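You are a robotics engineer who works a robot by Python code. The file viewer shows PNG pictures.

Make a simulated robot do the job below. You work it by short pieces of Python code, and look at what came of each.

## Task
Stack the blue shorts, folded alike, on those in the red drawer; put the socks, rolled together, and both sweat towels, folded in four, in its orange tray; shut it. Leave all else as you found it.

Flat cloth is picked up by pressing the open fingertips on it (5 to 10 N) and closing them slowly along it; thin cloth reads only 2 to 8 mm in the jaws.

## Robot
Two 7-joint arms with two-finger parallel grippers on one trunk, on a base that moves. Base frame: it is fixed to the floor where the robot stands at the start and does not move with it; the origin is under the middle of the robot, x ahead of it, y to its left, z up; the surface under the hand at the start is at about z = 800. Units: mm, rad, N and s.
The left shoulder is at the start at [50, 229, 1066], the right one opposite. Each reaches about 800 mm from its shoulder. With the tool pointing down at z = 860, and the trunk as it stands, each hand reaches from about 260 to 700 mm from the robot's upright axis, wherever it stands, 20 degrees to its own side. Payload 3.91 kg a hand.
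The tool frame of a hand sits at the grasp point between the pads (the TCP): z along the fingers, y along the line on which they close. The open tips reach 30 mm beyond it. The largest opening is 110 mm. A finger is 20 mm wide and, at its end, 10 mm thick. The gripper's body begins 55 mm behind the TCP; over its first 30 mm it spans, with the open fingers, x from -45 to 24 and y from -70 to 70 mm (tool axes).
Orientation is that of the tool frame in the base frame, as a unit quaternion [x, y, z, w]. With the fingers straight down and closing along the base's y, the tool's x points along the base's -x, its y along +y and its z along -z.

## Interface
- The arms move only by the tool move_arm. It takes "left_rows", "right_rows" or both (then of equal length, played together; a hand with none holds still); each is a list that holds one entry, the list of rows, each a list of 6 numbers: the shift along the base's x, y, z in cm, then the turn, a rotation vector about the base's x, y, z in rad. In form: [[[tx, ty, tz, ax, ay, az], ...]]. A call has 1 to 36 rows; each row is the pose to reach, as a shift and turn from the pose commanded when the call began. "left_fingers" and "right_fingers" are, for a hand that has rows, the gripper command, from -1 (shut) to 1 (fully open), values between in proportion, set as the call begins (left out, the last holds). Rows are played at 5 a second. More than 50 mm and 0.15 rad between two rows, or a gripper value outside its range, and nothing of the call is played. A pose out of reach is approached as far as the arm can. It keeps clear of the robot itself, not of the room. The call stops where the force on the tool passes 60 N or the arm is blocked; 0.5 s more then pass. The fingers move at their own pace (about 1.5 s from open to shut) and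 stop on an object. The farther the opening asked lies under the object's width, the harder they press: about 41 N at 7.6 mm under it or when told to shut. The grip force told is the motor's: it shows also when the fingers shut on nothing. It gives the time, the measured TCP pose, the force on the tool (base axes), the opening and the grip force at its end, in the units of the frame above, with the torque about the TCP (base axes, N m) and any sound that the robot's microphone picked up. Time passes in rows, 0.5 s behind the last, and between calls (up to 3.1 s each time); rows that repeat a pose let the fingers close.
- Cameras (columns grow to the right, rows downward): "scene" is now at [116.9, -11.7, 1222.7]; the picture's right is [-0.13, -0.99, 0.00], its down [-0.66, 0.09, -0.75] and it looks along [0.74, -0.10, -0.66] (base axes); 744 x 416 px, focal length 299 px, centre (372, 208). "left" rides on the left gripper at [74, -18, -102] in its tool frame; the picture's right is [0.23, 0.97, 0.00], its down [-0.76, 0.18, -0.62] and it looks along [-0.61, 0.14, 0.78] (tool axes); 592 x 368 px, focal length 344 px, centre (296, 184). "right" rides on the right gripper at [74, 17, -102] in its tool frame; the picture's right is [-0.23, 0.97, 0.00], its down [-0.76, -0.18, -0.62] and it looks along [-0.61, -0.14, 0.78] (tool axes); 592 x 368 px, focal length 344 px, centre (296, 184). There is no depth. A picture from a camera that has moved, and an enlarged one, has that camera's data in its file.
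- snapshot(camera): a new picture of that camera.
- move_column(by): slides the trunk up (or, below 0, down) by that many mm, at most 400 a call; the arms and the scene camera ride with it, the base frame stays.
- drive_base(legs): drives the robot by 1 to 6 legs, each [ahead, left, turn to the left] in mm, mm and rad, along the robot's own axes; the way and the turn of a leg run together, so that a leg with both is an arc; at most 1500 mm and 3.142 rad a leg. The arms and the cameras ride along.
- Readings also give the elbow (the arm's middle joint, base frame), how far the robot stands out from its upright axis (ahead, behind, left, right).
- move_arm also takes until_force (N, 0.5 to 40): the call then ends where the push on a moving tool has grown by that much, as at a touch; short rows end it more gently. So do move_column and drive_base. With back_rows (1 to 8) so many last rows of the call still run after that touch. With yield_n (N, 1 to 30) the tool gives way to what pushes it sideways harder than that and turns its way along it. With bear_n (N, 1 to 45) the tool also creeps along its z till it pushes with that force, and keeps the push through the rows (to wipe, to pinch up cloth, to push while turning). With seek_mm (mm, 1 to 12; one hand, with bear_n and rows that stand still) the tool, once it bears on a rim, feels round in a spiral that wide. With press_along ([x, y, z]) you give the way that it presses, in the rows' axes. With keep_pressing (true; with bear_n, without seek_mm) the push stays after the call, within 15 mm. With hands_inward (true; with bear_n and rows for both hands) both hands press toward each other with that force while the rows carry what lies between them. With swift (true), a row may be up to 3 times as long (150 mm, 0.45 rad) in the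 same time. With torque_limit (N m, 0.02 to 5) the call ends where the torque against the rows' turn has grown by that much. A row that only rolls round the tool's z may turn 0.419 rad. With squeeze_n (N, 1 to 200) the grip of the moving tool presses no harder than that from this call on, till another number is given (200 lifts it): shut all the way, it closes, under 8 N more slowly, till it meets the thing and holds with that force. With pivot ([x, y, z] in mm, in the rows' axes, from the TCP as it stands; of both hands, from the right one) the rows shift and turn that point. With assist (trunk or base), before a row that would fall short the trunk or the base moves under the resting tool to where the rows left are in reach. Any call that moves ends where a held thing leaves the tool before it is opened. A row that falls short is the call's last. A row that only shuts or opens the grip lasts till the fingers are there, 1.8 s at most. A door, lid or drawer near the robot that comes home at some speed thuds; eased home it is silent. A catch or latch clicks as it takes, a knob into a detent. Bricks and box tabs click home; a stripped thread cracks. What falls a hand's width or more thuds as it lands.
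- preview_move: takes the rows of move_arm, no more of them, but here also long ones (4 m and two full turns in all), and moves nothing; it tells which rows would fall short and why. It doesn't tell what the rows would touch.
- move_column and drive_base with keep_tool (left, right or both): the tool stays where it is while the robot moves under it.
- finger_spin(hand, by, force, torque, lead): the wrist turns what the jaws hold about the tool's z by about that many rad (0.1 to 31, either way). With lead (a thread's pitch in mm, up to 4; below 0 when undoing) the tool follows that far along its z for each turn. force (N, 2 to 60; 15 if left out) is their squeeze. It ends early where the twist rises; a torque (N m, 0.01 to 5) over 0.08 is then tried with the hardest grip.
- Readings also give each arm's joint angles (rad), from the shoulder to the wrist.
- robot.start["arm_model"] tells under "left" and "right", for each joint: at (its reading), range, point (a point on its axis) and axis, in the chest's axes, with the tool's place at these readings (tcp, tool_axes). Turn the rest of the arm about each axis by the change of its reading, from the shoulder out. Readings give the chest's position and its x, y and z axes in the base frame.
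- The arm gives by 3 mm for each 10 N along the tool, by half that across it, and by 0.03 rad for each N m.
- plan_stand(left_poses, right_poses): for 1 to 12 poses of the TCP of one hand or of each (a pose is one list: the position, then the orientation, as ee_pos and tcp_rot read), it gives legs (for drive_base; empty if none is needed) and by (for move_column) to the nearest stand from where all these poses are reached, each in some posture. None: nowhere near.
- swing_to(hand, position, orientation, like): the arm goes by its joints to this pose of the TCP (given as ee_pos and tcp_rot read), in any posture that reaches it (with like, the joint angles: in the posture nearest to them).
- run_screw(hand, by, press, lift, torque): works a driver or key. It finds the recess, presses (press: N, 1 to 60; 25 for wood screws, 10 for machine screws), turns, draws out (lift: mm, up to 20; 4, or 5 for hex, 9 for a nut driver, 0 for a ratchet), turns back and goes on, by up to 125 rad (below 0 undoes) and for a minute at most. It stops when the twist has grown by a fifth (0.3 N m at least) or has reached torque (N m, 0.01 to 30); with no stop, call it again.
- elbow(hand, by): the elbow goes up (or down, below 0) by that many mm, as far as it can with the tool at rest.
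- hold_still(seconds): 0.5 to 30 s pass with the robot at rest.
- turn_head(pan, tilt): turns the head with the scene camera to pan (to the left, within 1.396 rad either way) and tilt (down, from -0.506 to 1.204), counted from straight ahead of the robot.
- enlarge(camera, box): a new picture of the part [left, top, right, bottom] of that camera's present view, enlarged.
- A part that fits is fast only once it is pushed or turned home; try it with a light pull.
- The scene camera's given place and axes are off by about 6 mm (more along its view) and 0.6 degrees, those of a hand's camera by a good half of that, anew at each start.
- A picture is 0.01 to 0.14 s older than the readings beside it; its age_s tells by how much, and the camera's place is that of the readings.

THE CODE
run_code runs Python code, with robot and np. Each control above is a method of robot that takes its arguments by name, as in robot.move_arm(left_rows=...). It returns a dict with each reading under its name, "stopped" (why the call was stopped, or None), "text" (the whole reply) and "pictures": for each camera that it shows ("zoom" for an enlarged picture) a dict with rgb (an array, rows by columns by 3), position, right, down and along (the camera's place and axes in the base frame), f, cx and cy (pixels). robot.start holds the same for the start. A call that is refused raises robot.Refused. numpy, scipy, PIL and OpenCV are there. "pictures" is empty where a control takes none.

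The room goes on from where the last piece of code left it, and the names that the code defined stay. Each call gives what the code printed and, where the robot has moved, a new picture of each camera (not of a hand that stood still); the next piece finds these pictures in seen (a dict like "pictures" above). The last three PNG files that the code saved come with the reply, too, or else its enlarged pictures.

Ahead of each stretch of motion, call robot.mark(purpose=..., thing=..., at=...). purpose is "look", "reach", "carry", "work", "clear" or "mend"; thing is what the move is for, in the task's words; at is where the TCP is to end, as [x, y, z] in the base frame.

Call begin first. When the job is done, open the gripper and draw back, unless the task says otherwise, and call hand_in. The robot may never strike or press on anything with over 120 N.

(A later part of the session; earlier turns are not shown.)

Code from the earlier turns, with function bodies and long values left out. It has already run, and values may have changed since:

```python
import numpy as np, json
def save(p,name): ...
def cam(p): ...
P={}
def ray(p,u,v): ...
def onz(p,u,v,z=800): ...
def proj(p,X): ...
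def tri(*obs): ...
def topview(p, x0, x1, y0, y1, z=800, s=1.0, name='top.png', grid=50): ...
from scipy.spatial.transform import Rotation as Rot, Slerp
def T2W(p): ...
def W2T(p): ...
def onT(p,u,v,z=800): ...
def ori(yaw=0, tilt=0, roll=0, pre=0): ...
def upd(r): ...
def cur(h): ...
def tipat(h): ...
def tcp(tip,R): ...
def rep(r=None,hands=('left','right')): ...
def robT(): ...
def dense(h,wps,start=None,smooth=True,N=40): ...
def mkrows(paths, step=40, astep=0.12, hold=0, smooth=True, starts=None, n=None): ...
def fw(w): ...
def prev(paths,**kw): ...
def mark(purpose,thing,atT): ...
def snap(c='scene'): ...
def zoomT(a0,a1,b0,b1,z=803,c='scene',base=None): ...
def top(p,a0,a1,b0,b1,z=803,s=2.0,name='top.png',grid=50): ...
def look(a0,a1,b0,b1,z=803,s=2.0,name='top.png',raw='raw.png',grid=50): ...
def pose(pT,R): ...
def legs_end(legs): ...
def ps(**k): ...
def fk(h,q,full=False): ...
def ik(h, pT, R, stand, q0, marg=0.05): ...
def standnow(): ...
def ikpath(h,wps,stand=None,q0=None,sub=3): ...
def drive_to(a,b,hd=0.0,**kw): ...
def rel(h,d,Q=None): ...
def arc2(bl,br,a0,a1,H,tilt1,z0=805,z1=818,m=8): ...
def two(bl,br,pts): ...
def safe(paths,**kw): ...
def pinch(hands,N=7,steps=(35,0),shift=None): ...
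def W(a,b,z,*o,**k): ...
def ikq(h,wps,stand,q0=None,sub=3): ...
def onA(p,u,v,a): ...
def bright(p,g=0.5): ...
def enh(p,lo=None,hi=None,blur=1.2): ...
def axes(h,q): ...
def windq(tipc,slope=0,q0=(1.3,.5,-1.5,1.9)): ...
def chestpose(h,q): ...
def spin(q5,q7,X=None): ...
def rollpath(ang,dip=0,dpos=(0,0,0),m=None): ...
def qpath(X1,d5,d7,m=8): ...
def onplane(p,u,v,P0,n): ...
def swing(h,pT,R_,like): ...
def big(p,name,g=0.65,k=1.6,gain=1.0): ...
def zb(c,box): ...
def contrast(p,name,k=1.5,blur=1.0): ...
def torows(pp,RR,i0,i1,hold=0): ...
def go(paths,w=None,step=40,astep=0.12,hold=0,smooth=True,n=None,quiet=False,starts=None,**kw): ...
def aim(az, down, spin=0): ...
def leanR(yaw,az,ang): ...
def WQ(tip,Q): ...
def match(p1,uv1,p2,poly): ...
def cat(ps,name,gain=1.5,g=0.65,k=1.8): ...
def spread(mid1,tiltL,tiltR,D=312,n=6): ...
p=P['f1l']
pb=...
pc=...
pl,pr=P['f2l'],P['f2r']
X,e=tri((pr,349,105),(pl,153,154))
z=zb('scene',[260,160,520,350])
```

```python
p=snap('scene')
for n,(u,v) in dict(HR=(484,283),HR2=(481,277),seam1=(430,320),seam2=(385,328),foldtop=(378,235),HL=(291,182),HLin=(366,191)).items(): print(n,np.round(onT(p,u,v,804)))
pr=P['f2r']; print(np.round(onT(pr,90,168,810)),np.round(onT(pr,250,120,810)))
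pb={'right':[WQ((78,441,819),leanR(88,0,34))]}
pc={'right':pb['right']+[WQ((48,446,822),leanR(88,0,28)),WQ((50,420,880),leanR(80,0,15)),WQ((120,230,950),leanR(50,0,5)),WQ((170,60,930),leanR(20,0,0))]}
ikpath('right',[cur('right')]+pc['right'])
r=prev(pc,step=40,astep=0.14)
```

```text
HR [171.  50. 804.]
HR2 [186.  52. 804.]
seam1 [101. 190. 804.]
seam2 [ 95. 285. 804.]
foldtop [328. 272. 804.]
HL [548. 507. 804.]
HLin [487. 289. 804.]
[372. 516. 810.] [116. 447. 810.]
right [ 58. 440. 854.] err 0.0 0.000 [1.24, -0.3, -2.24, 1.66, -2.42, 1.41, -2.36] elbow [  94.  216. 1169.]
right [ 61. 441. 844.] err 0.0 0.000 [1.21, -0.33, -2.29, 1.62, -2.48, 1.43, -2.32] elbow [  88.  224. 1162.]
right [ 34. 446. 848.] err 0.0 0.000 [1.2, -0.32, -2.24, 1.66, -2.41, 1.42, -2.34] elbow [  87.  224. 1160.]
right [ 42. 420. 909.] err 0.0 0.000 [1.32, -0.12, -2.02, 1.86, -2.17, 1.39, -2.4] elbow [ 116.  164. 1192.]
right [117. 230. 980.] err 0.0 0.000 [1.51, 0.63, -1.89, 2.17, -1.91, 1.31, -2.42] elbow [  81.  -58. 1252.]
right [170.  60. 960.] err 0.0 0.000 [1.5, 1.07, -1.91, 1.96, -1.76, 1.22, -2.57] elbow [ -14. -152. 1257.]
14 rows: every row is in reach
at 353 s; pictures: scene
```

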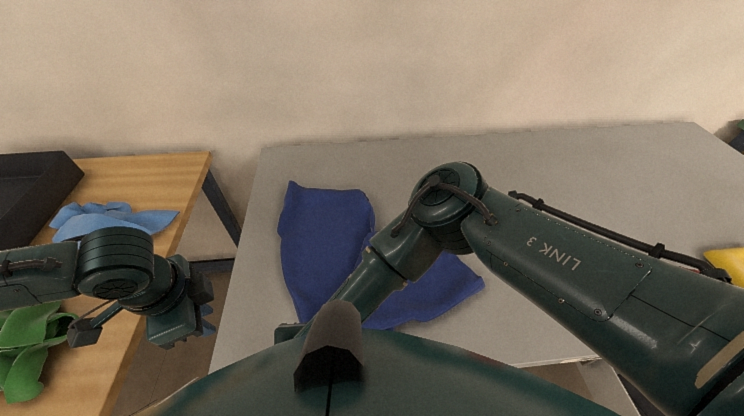

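```python
mark('work','blue shorts',tuple(pb['right'][-1][0]))
r=go(pb,step=10,quiet=True)
r=go({'right':[WQ((75,441,821),leanR(88,0,34))]},w={'right':20},n=1,hold=1,quiet=True)
pc={'right':[WQ((46,446,823),leanR(88,0,28)),WQ((48,425,880),leanR(80,0,15)),WQ((110,240,950),leanR(55,0,5)),WQ((150,60,930),leanR(30,0,0))]}
mark('reach','blue shorts',tuple(pc['right'][-1][0]))
r=go(pc,step=[15,30,45,45],astep=0.14)
P['f3l']=snap('left');P['f3r']=snap('right')
z=look(-20,600,-80,580,803,1.3,raw=None)
z=zb('left',[70,120,250,240]); big(z,'a.png',0.6,1.3)
```

```text
t 358.2 stopped: None []
  right tcp [149.74  59.23 959.6 ] tip [149.91  59.29 929.6 ] z [0.01, 0.0, -1.0] y [-0.5, 0.86, -0.0] F [0.69 0.13 0.  ] w 20.0 g 0.1 q [1.365, 1.129, -1.758, 2.023, -1.826, 1.276, -2.728]
at 358 s; pictures: scene, right, top.png, a.png
```

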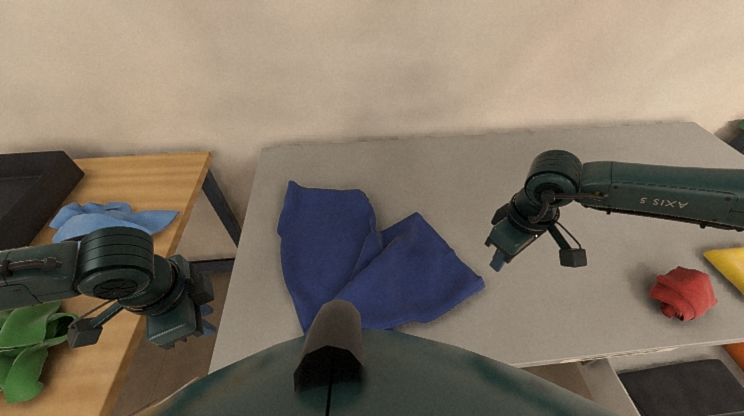

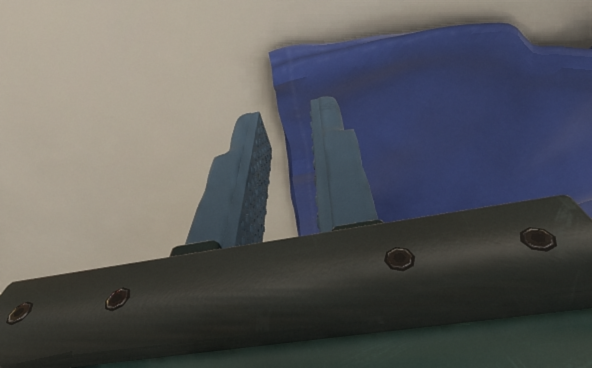

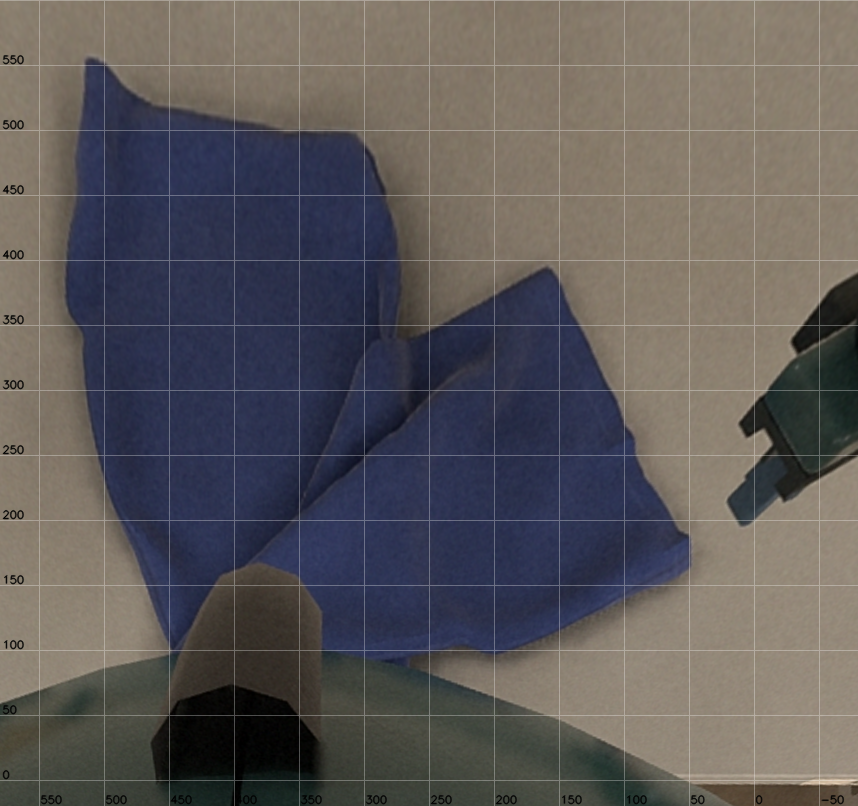

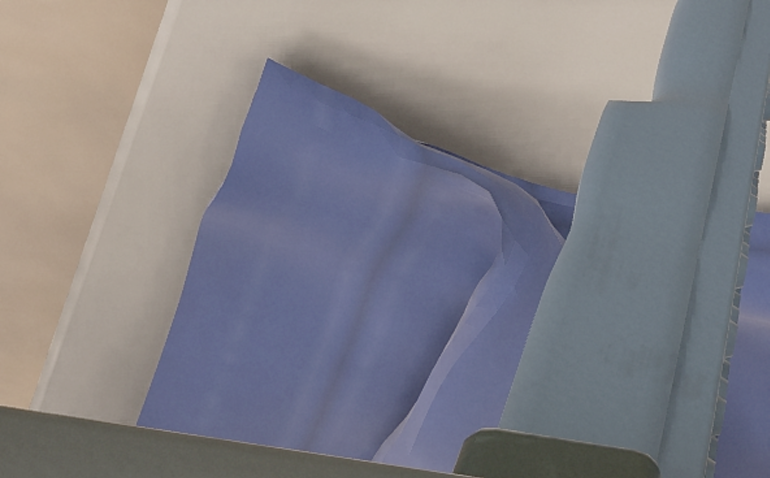

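```python
pr=P['f3r']; pl=P['f3l']
for n,(u,v) in dict(c=(270,53),hem1=(285,150),hem2=(298,235),seam1=(400,35),seam2=(500,25)).items(): print(n,np.round(onT(pr,u,v,805)),np.round(onT(pr,u,v,812)))
for n,(u,v) in dict(R=(70+267/1.3*180/592,120+60/1.3*180/592),band=(70+138/1.3*180/592,120+428/1.3*180/592),bend=(70+500/1.3*180/592,120+190/1.3*180/592)).items(): print(n,np.round(onT(pl,u,v,810)),np.round(onT(pl,u,v,820)))
wp=[W(170,88,812,20),W(180,100,880,20,5),W(270,220,990,22,20),W(380,340,960,25,38),W(445,425,880,27,52)]
ikpath('right',[cur('right')]+wp); r=prev({'right':wp})
```

```text
c [162.  42. 805.] [160.  42. 812.]
hem1 [240.  76. 805.] [236.  74. 812.]
hem2 [342. 119. 805.] [334. 117. 812.]
seam1 [123. 127. 805.] [122. 125. 812.]
seam2 [ 97. 191. 805.] [ 96. 186. 812.]
R [ 24. 462. 810.] [ 24. 470. 820.]
band [ 28. 347. 810.] [ 28. 360. 820.]
bend [ 73. 454. 810.] [ 72. 462. 820.]
right [150.  59. 960.] err 0.0 0.000 [1.36, 1.13, -1.76, 2.04, -1.83, 1.27, -2.72] elbow [ -34. -162. 1241.]
right [170.  88. 842.] err 0.0 0.000 [1.14, 0.89, -1.81, 1.73, -1.97, 1.07, -2.51] elbow [  11. -117. 1183.]
right [178.  99. 910.] err 0.0 0.000 [1.25, 0.97, -1.76, 1.92, -1.98, 1.14, -2.45] elbow [   1. -134. 1211.]
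right [ 260.  216. 1018.] err 0.0 0.000 [1.41, 0.7, -1.62, 1.87, -2.0, 1.22, -2.29] elbow [  67.  -75. 1234.]
right [363. 332. 984.] err 0.0 0.000 [1.3, 0.33, -1.63, 1.42, -2.32, 0.91, -2.25] elbow [ 109.   28. 1193.]
right [424. 414. 898.] err 0.0 0.000 [1.09, -0.07, -1.64, 0.72, -2.65, 0.44, -2.18] elbow [  94.  150. 1132.]
27 rows: every row is in reach
at 358 s; pictures: scene
```

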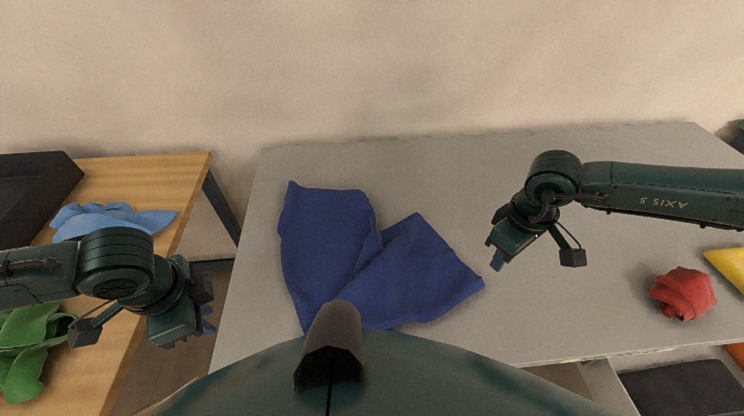

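```python
wp=[W(164,78,860,25),W(168,84,811,24)]
mark('reach','blue shorts',tuple(wp[-1][0]))
r=go({'right':wp},w={'right':50},step=[30,15],quiet=True)
r=go({'right':[W(168,84,806,24)]},step=6,hold=5,bear_n=8)
r=pinch(['right'],8,(25,0))
P['hemp']=snap('right')
```

```text
t 361.2 stopped: None []
  right tcp [168.76  84.51 833.4 ] tip [168.97  84.64 803.4 ] z [0.01, 0.0, -1.0] y [-0.41, 0.91, 0.0] F [0.1  0.53 7.3 ] w 49.8 g 0.1 q [1.141, 0.881, -1.838, 1.702, -1.976, 1.028, -2.592]
t 368.3 stopped: None []
  right tcp [169.24  85.72 832.9 ] tip [169.36  85.76 802.9 ] z [0.0, 0.0, -1.0] y [-0.41, 0.91, -0.0] F [0.35 1.9  7.9 ] w 4.2 g 10.8 q [1.14, 0.874, -1.836, 1.696, -1.972, 1.033, -2.594]
at 368 s; pictures: scene, right
```

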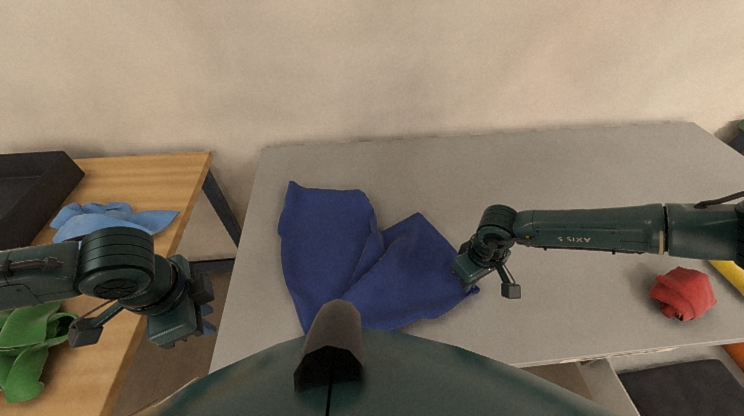

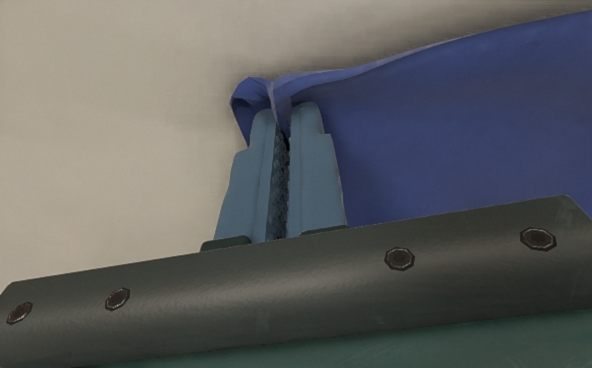

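```python
wp=[W(180,108,870,24,3),W(240,205,975,24,15),W(325,320,990,25,30),W(395,390,945,27,42),W(448,436,882,28,53)]
mark('work','blue shorts',tuple(wp[-1][0]))
r=safe({'right':wp},step=28,squeeze_n=200)
P['f4l']=snap('left')
z=look(-20,600,-80,580,803,1.3,raw=None)
```

```text
20 rows: every row is in reach
t 372.8 stopped: None []
  right tcp [425.46 423.26 896.1 ] tip [446.66 434.34 878.01] z [0.71, 0.37, -0.6] y [-0.46, 0.89, -0.0] F [-0.08 -0.12 -0.6 ] w 4.0 g 10.1 q [1.089, -0.117, -1.662, 0.618, -2.618, 0.374, -2.199]
at 373 s; pictures: scene, right, top.png
```

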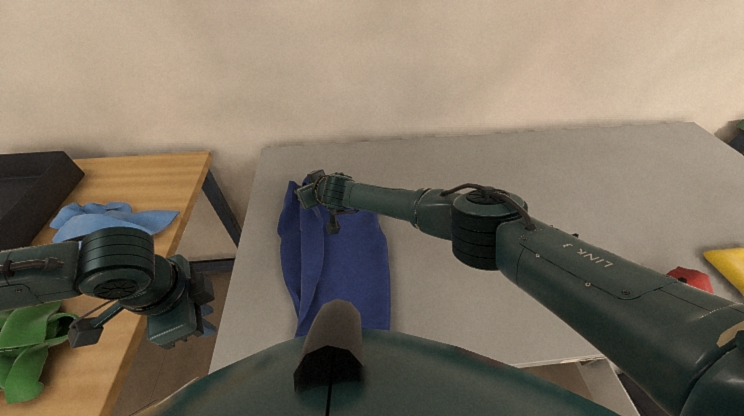

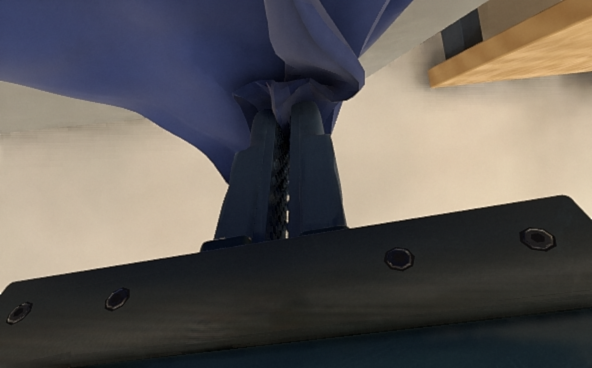

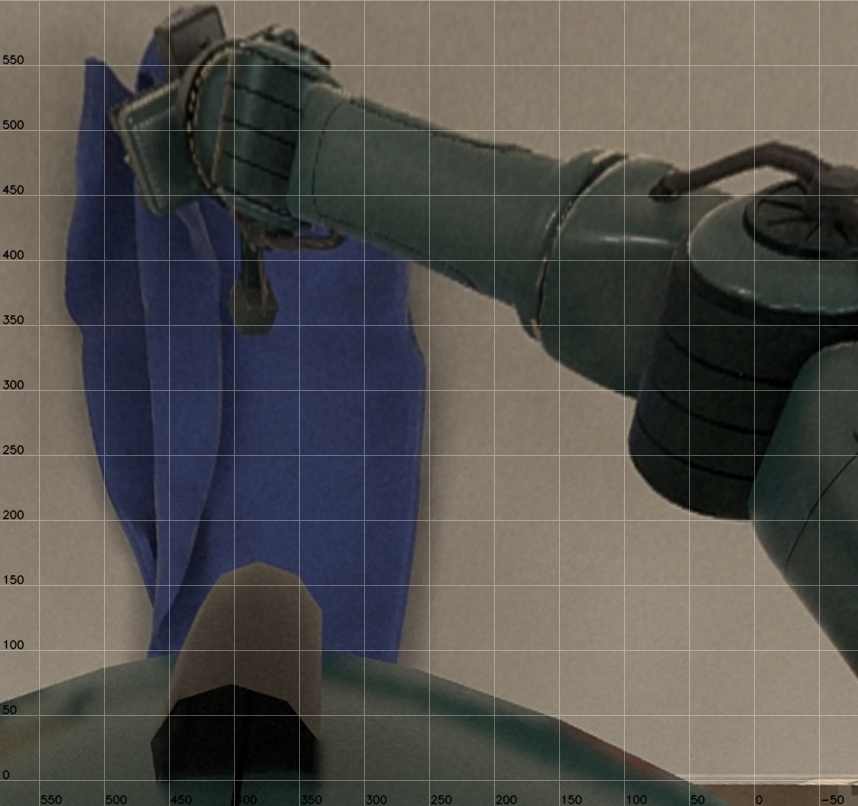

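```python
mark('work','blue shorts',(428,490,896))
r=upd(robot.drive_base(legs=[[0,66,0]])); print(robT(),r['stopped']); rep(r)
z=look(-20,600,180,620,803,1.3,raw='raw.png')
```

```text
(array([-232.41,  405.81]), np.float64(-0.0036374495742505786)) None
t 374.5 stopped: None []
  left tcp [ 87.02 655.79 959.1 ] tip [ 89.65 655.8  929.22] z [0.09, 0.0, -1.0] y [0.94, 0.34, 0.08] F [ 0.82 -0.05  0.1 ] w 24.0 g 0.0 q [1.375, 1.18, -1.876, 2.314, 1.084, -1.244, 0.012]
  right tcp [425.94 488.89 896.1 ] tip [447.17 499.93 878.  ] z [0.71, 0.37, -0.6] y [-0.46, 0.89, -0.0] F [-0.04 -0.31 -0.6 ] w 4.0 g 9.7 q [1.089, -0.117, -1.662, 0.618, -2.62, 0.375, -2.197]
at 375 s; pictures: scene, right, left, raw.png, top.png
```

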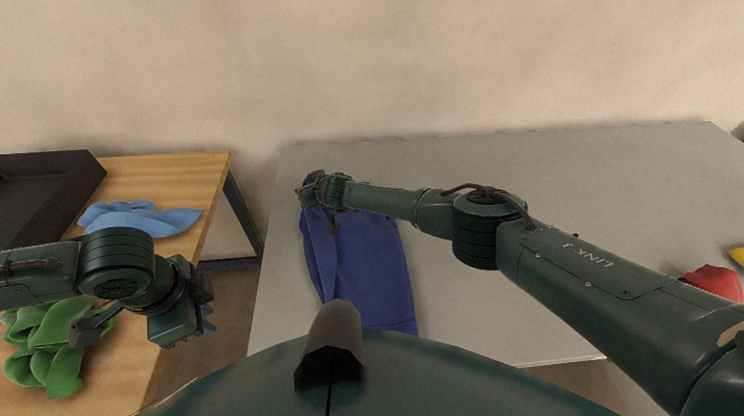

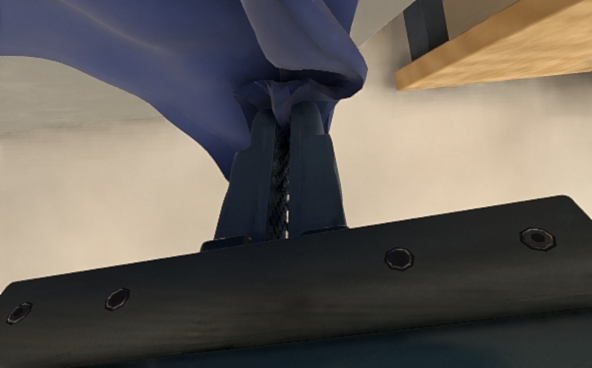

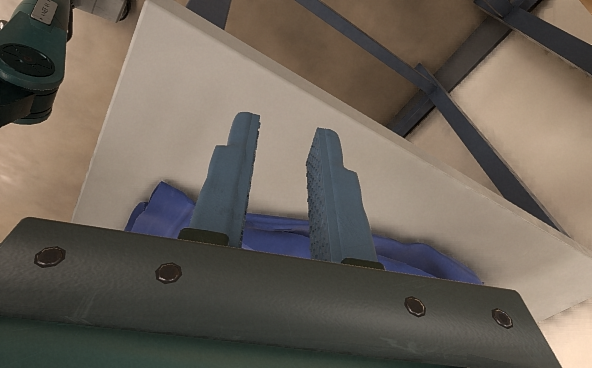

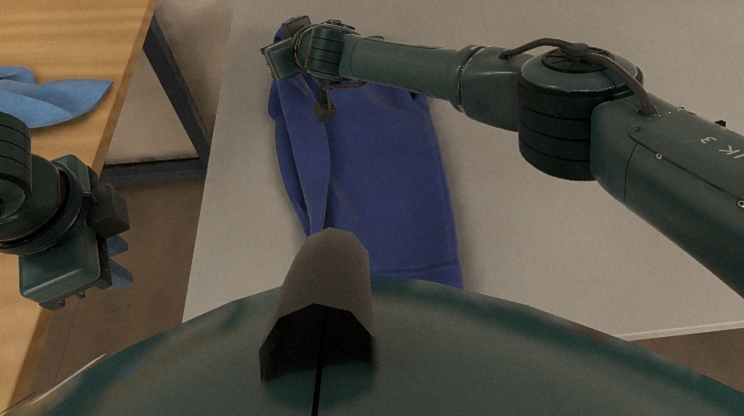

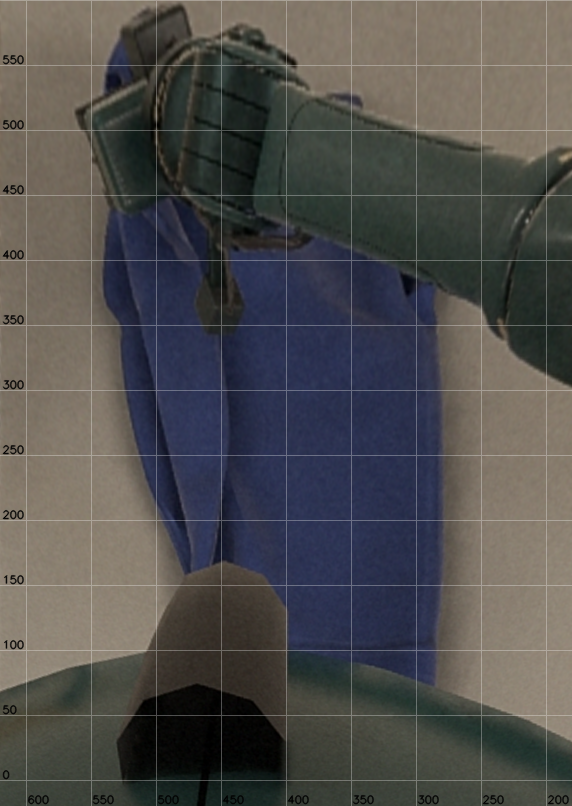

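```python
p0,Q0=cur('right'); t0=tipat('right')
wp=[WQ(t0+[-4,0,0],Q0*Rot.from_euler('z',50,degrees=True)),WQ(t0+[-6,-2,-4],Q0*Rot.from_euler('z',100,degrees=True))]
ikpath('right',[cur('right')]+wp)
r=safe({'right':wp},astep=0.14)
z=look(-20,600,180,620,803,1.3,raw='raw.png')
```

```text
right [426. 489. 896.] err 0.0 0.000 [1.09, -0.13, -1.67, 0.59, -2.6, 0.36, -2.21] elbow [  86.  237. 1134.]
right [422. 489. 896.] err 0.0 0.000 [0.97, -0.13, -1.3, 0.63, -2.76, 0.44, -1.59] elbow [  71.  234. 1107.]
right [420. 487. 892.] err 0.0 0.000 [0.92, -0.13, -1.18, 0.64, -2.81, 0.45, -0.79] elbow [  64.  235. 1097.]
13 rows: every row is in reach
t 378.3 stopped: None []
  right tcp [419.2 486.3 892.9] tip [440.57 497.29 874.94] z [0.71, 0.37, -0.6] y [0.6, 0.12, 0.79] F [ 0.37  0.17 -0.2 ] w 4.0 g 9.7 q [0.871, -0.129, -1.063, 0.681, -2.876, 0.478, -0.864]
at 378 s; pictures: scene, right, raw.png, top.png
```

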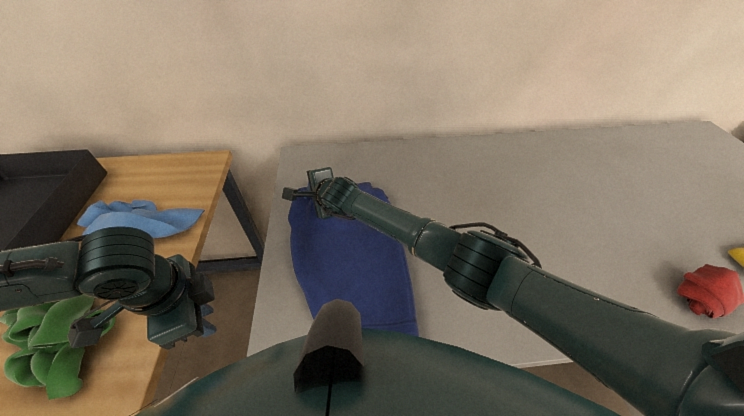

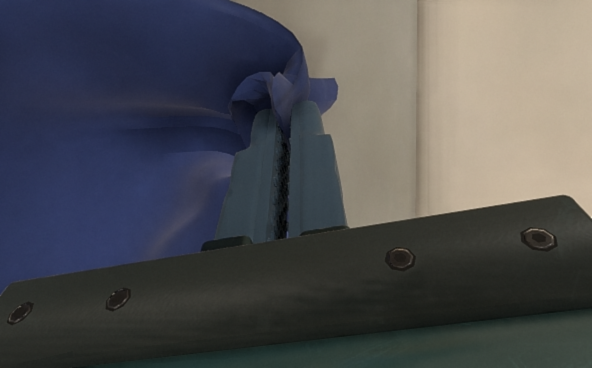

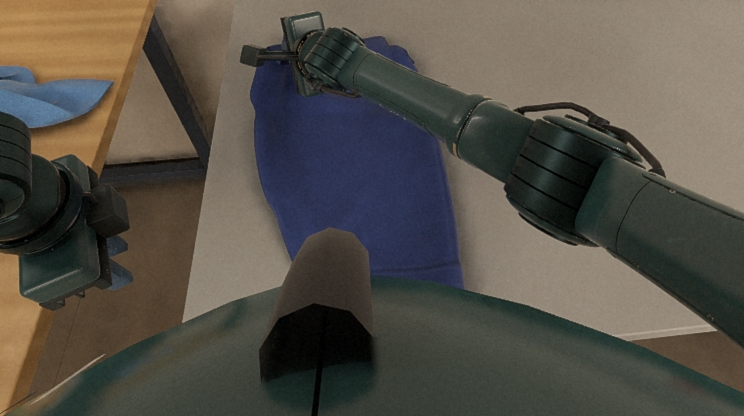

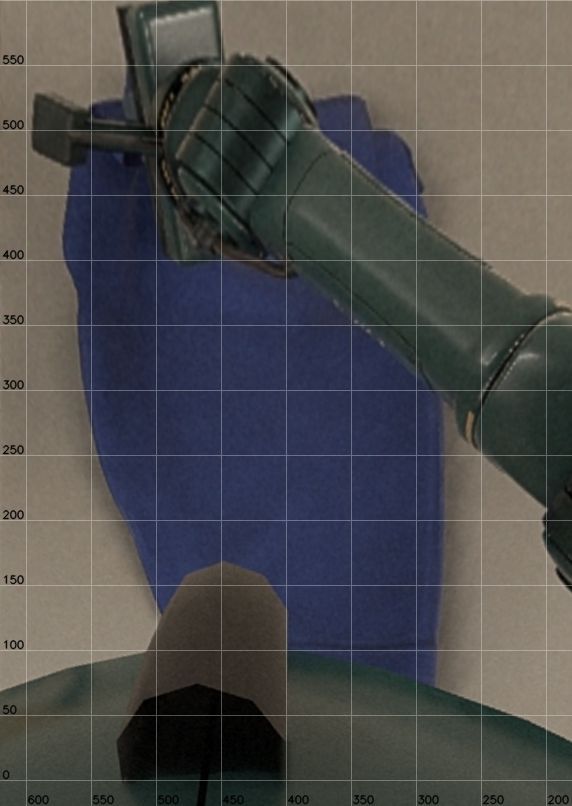

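```python
p0,Q0=cur('right'); t0=tipat('right')
wp=[WQ(t0+[0,0,3],Q0),WQ(t0+[-35,-25,60],Q0)]
mark('clear','blue shorts',tuple(wp[-1][0]))
r=go({'right':[wp[0]]},w={'right':50},n=1,hold=1,quiet=True)
r=go({'right':[wp[1]]},step=30)
z=look(-20,600,180,620,803,1.3,raw=None)
st=(-340,380,0,1276)
for q0 in ([1.3,0.5,-1.8,1.9,1.0,-1.2,0.5],[1.3,0.5,-1.8,1.9,-2.1,1.2,-2.6]):
    ikpath('right',[W(60,305,900,75),W(60,305,803,75),W(150,305,1300,75,20)],st,q0)
```

```text
t 380.4 stopped: None []
  right tcp [383.3  461.47 952.7 ] tip [404.62 472.44 934.66] z [0.71, 0.37, -0.6] y [0.6, 0.12, 0.79] F [ 0.65  0.33 -0.1 ] w 49.8 g 0.1 q [0.874, 0.127, -1.171, 1.216, -2.861, 0.768, -0.691]
right [ 60. 305. 930.] err 0.0 0.000 [1.33, 0.48, -1.79, 1.79, 1.28, -1.3, 0.07] elbow [ -15.   26. 1205.]
right [ 60. 305. 833.] err 0.0 0.000 [1.17, 0.4, -1.87, 1.58, 1.16, -1.14, 0.02] elbow [ -23.   48. 1155.]
right [ 147.  295. 1328.] err 0.0 0.000 [1.88, 0.51, -1.28, 1.43, 1.9, -1.7, -0.26] elbow [ -25.   16. 1367.]
right [ 60. 305. 930.] err 2.3 0.025 [1.75, 0.26, -2.33, 1.81, -1.57, 0.85, -2.95] elbow [  10.   84. 1318.]
right [ 60. 305. 833.] err 1.2 0.014 [1.59, 0.1, -2.52, 1.59, -1.59, 0.63, -2.95] elbow [  20.  132. 1266.]
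right [ 147.  295. 1328.] err 35.7 0.257 [1.6, 0.4, -0.83, 1.63, -1.54, 1.96, -2.95] elbow [   1.   43. 1297.]
at 380 s; pictures: scene, right, top.png
```

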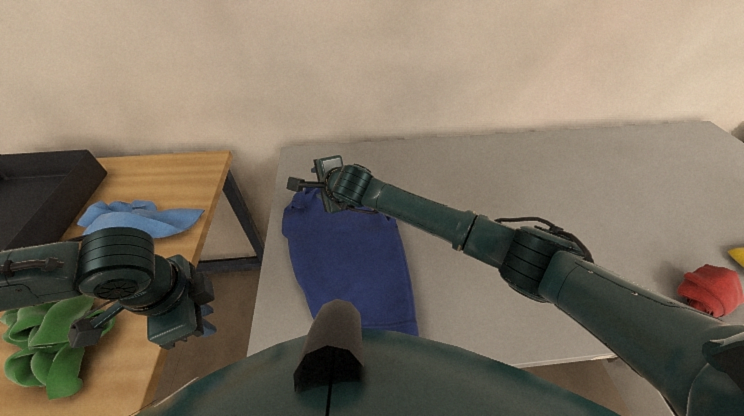

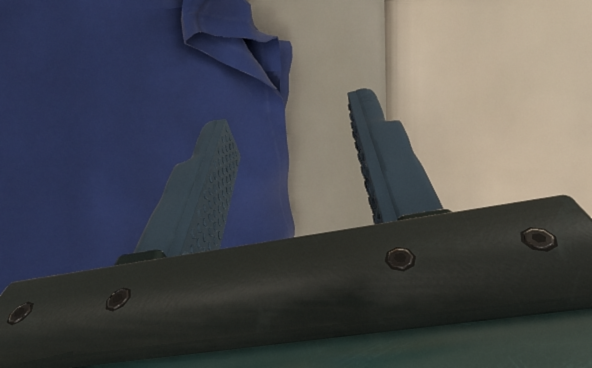

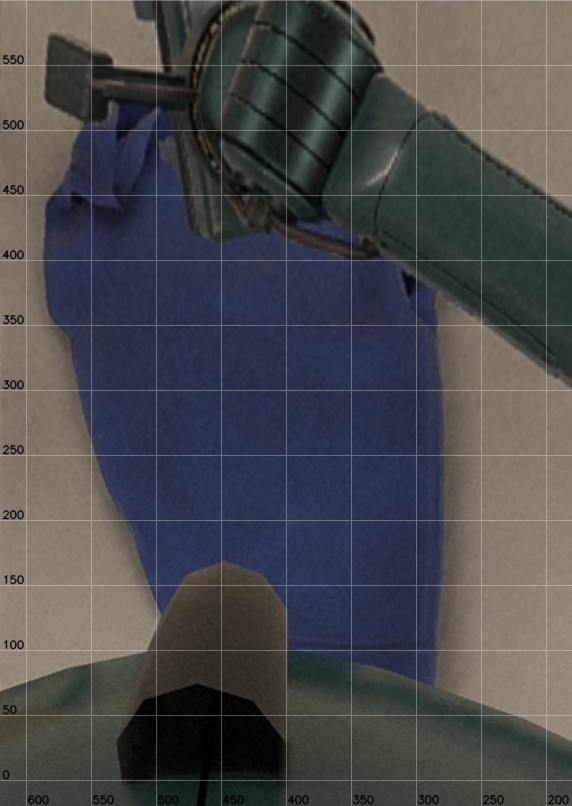

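```python
mark('reach','blue shorts',(70,270,950))
r=drive_to(-345,385,0.0)
q,e1,e2=ik('right',*W(70,265,915,78),standnow(),np.array([1.3,0.5,-1.8,1.9,1.0,-1.2,0.5])); print(q,e1,e2)
r=swing('right',*W(70,265,915,78),q)
z=look(-40,600,180,620,803,1.3,raw='raw.png')
```

```text
leg [-112.6   -21.33    0.  ] -> (array([-343.37,  387.12]), np.float64(-0.0036374495742505786)) None [660.0, 300.0, 570.0, 320.0]
[ 1.37  0.61 -1.78  1.82  1.32 -1.3  -0.1 ] 0.0027387838490572614 2.9007715542539918e-05
t 388.2 stopped: None []
  right tcp [ 69.97 264.67 945.2 ] tip [ 70.02 264.79 915.2 ] z [0.0, 0.0, -1.0] y [-0.98, 0.21, -0.0] F [0.87 0.27 0.3 ] w 49.8 g 0.0 q [1.337, 0.618, -1.737, 1.822, 1.306, -1.328, -0.108]
at 388 s; pictures: scene, right, left, raw.png, top.png
```

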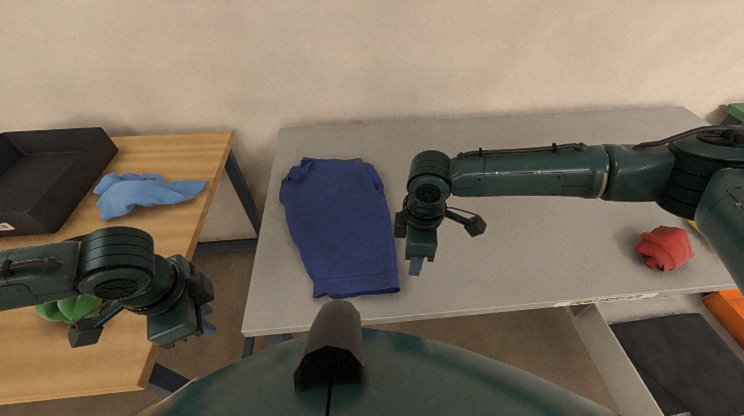

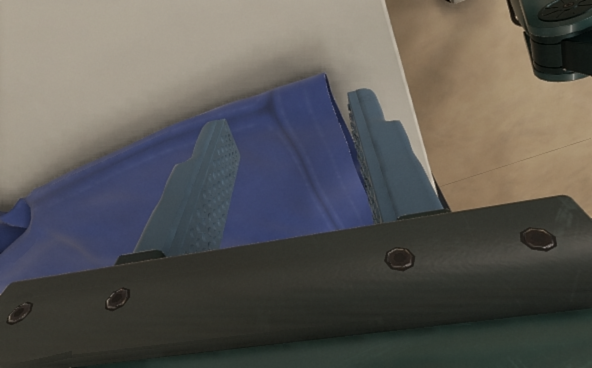

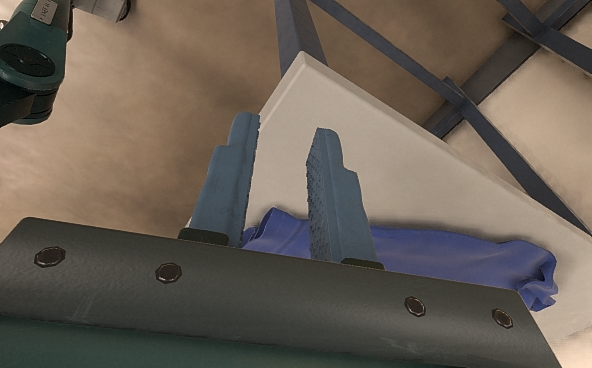

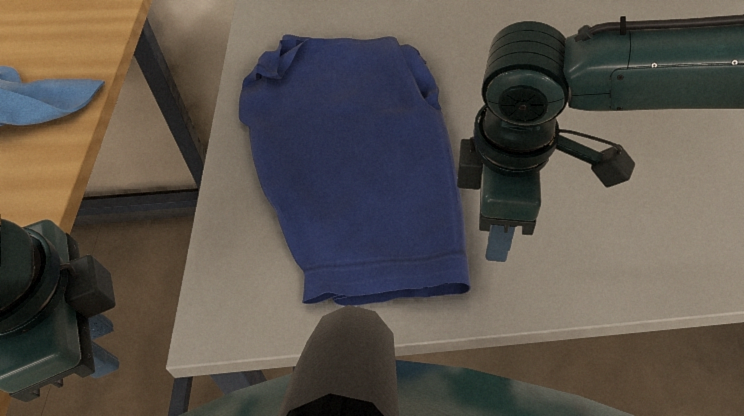

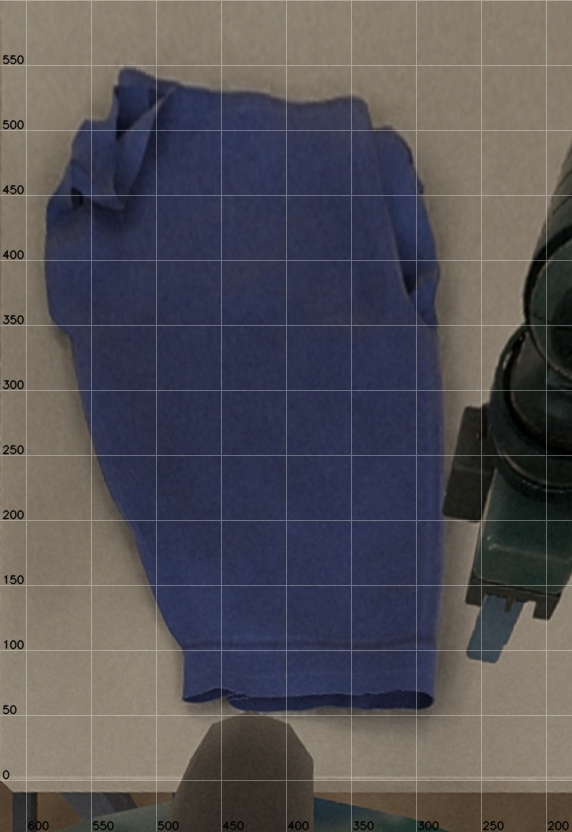

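```python
z=zoomT(20,140,260,510); P['band']=z; big(z,'a.png',0.55,1.6)
top(bright(z,0.6),20,140,260,510,806,4.5,'top.png',20)
z=zb('left',[215,185,335,265]); big(z,'b.png',0.55,1.3)
pr=snap('right')
for n,(u,v) in dict(C=(326,73),e=(372,222),fold=(180,120)).items(): print(n,np.round(onT(pr,u,v,805)),np.round(onT(pr,u,v,815)))
```

```text
C [ 57. 288. 805.] [ 56. 284. 815.]
e [ 72. 447. 805.] [ 71. 436. 815.]
fold [175. 274. 805.] [169. 271. 815.]
at 388 s; pictures: a.png, top.png, b.png
```

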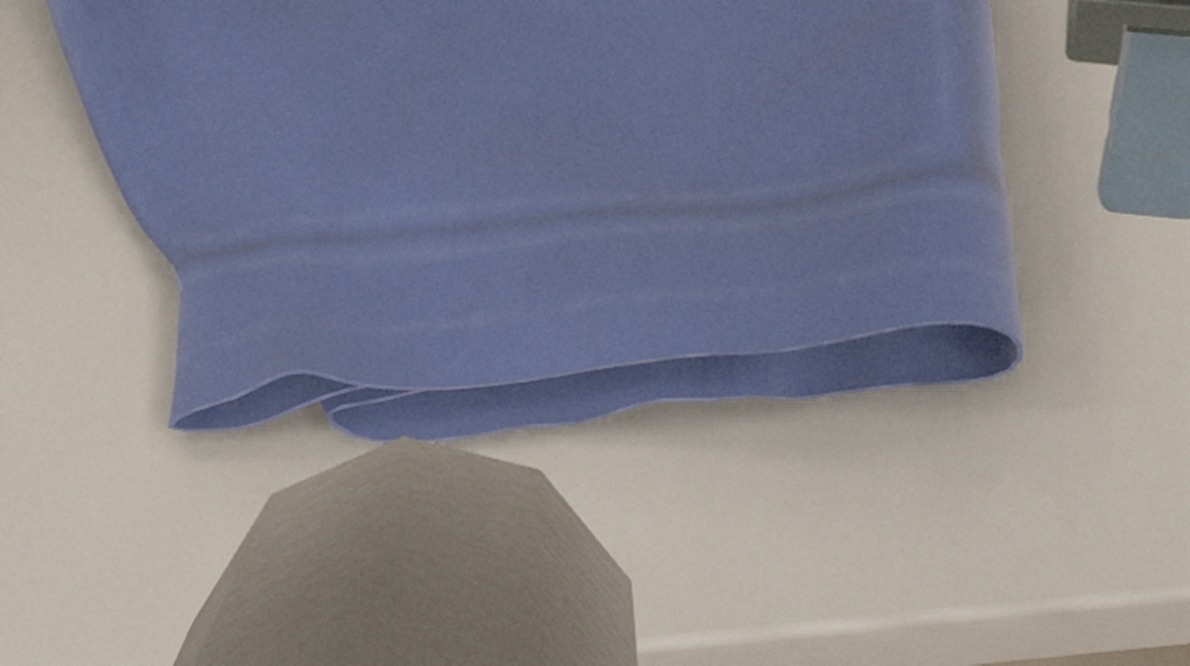

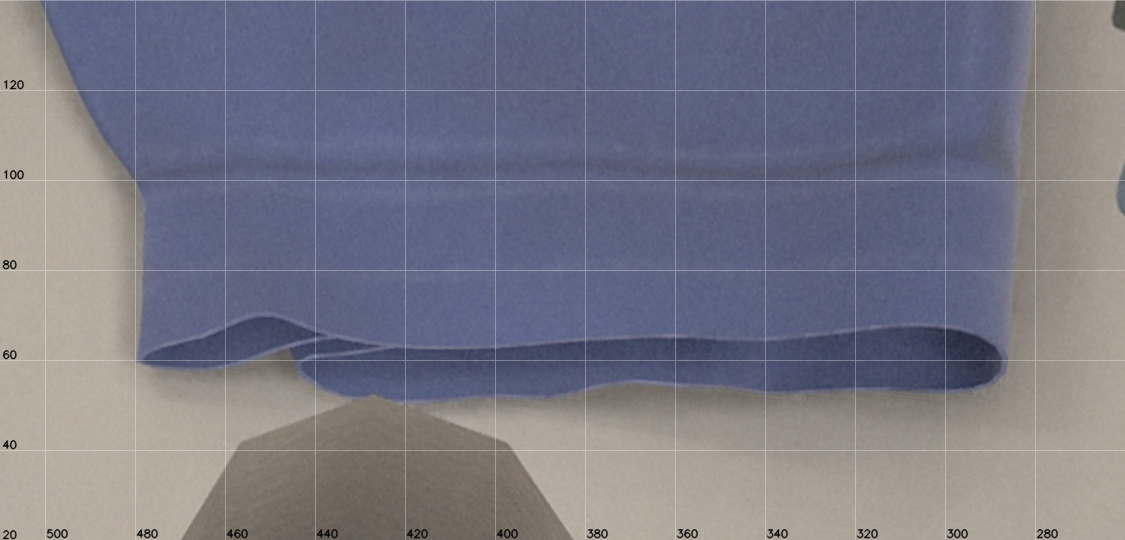

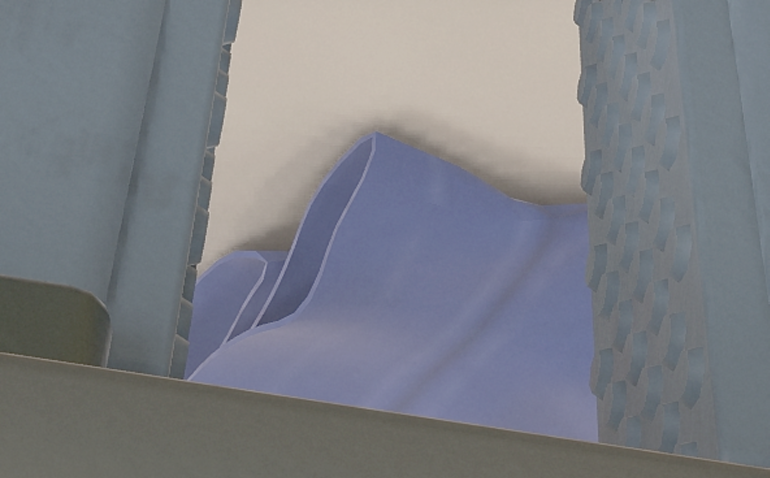

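```python
pa={'left':[W(70,500,900,-82),W(98,432,835,-90)],'right':[W(85,285,880,84),W(97,308,835,90)]}
mark('reach','blue shorts',tuple(W(98,432,805,-90)[0]))
r=safe(pa,w={'left':50,'right':50},step=35)
P['g1l']=snap('left');P['g1r']=snap('right')
z=zoomT(20,160,260,510); P['band2']=z; big(z,'a.png',0.55,1.6)
for h in('left','right'):
    p0,Q0=cur(h)
    print(h,[np.round(proj(z,T2W(p0+Q0.apply([0,s*30,30])))*1.6) for s in(-1,1)])
```

```text
8 rows: every row is in reach
t 390.4 stopped: None []
  left tcp [ 98.   432.52 864.9 ] tip [ 97.87 432.55 834.9 ] z [-0.0, 0.0, -1.0] y [1.0, -0.0, -0.0] F [ 0.88 -0.34  0.1 ] w 50.0 g 0.0 q [1.225, 0.293, -1.812, 1.426, 1.276, -1.203, -0.346]
  right tcp [ 96.85 308.64 864.8 ] tip [ 96.86 308.56 834.8 ] z [0.0, -0.0, -1.0] y [-1.0, 0.0, -0.0] F [0.67 0.23 0.3 ] w 49.8 g 0.0 q [1.208, 0.393, -1.785, 1.492, 1.241, -1.21, -0.372]
left [array([373., 348.]), array([371., 120.])]
right [array([882.,  80.]), array([915., 304.])]
at 390 s; pictures: scene, right, left, a.png
```

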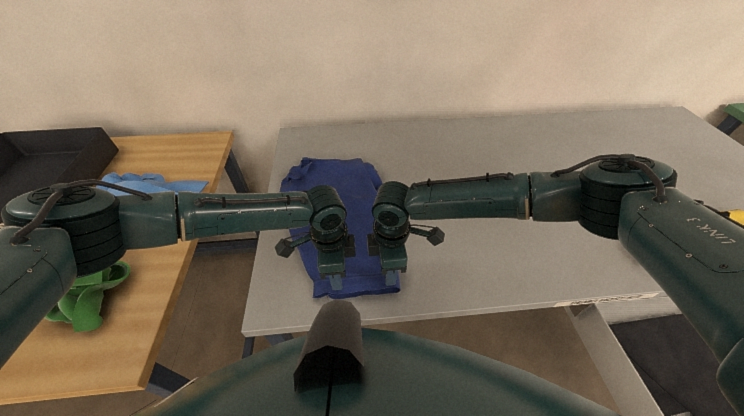

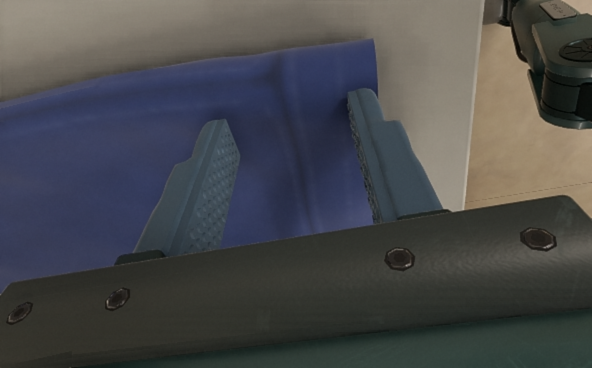

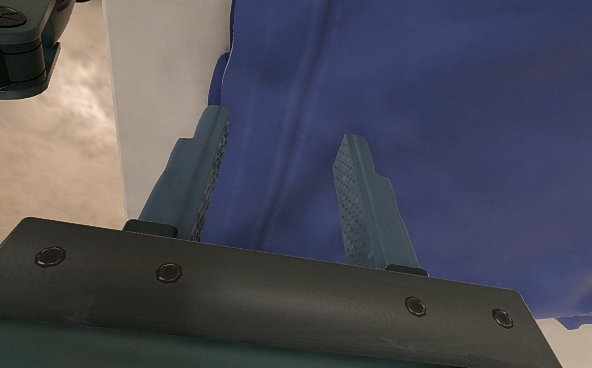

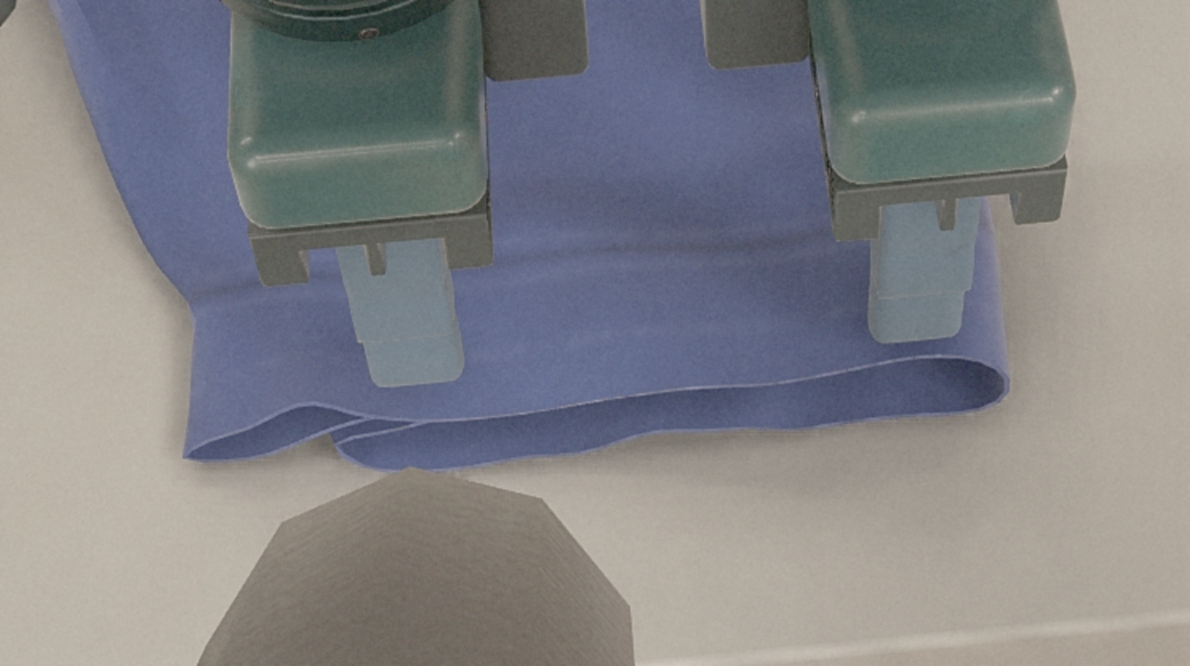

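```python
pa={'left':[W(101,438,816,-90)],'right':[W(100,306,816,90)]}
r=go(pa,step=12,quiet=True)
r=go({'left':[W(101,438,810,-90)],'right':[W(100,306,810,90)]},step=6,hold=6,bear_n=8)
z=zoomT(20,160,260,510); big(z,'a.png',0.55,1.6)
```

```text
t 393.1 stopped: None []
  left tcp [101.23 438.02 834.8 ] tip [101.14 438.1  804.8 ] z [-0.0, 0.0, -1.0] y [1.0, 0.01, -0.0] F [0.11 1.04 8.8 ] w 50.0 g 0.3 q [1.18, 0.271, -1.84, 1.335, 1.265, -1.14, -0.38]
  right tcp [ 99.76 306.75 834.7 ] tip [ 99.96 306.9  804.7 ] z [0.01, 0.0, -1.0] y [-1.0, -0.01, -0.01] F [ 0.31 -0.55  7.1 ] w 49.5 g 0.0 q [1.152, 0.368, -1.796, 1.407, 1.211, -1.148, -0.417]
at 393 s; pictures: scene, right, left, a.png
```

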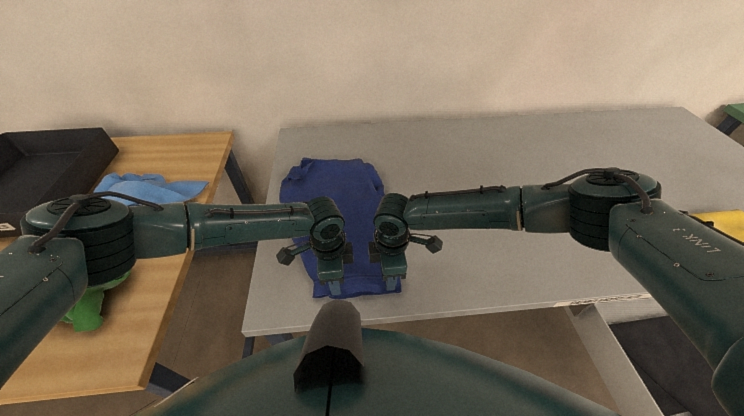

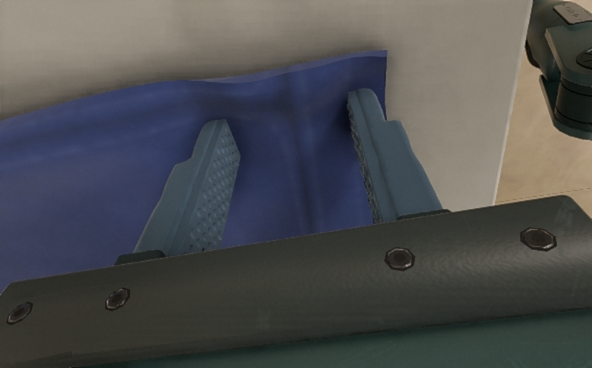

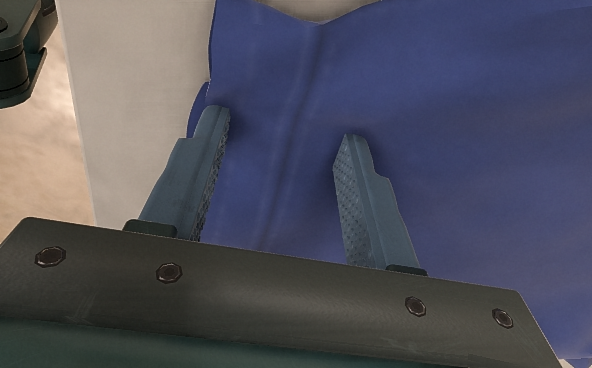

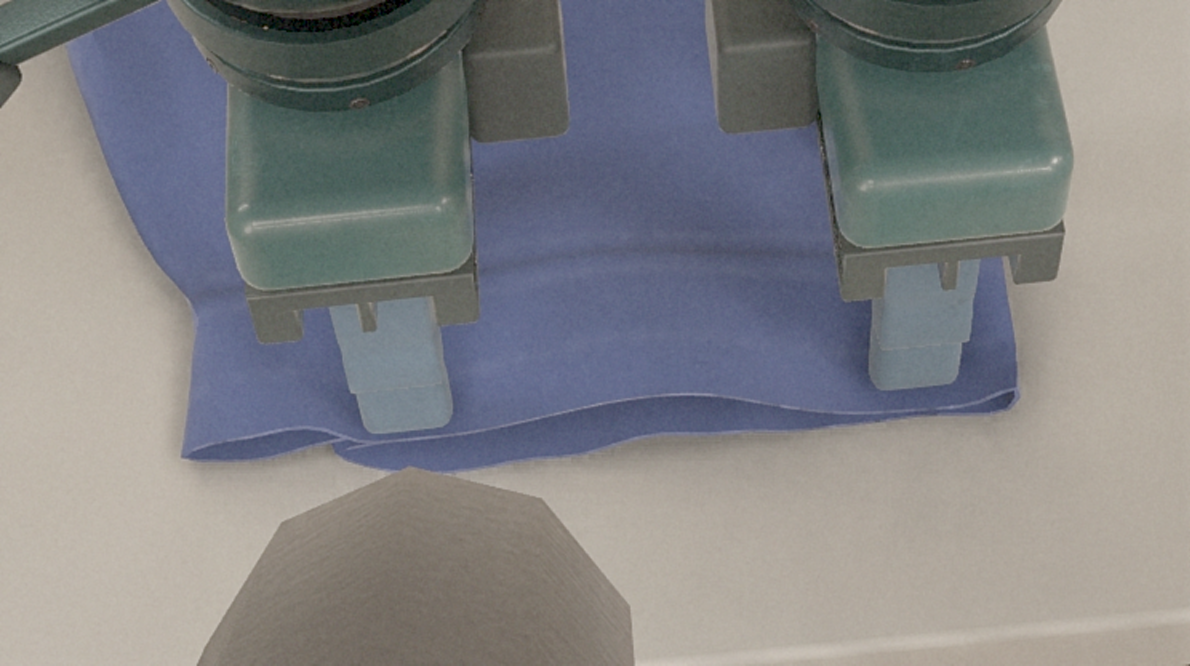

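```python
r=pinch(['left','right'],8,(25,0))
z=zoomT(20,160,260,510); big(z,'a.png',0.55,1.6)
```

```text
t 395.9 stopped: None []
  left tcp [100.17 436.09 835.3 ] tip [ 99.97 435.94 805.3 ] z [-0.01, -0.0, -1.0] y [1.0, 0.01, -0.01] F [-0.92  0.03  8.3 ] w 10.2 g 38.6 q [1.176, 0.272, -1.833, 1.337, 1.265, -1.14, -0.377]
  right tcp [102.35 308.67 836.  ] tip [102.54 308.81 806.  ] z [0.01, 0.0, -1.0] y [-1.0, -0.01, -0.01] F [ 1.94 -0.04  8.3 ] w 8.8 g 39.3 q [1.152, 0.361, -1.789, 1.396, 1.215, -1.152, -0.424]
at 396 s; pictures: scene, right, left, a.png
```

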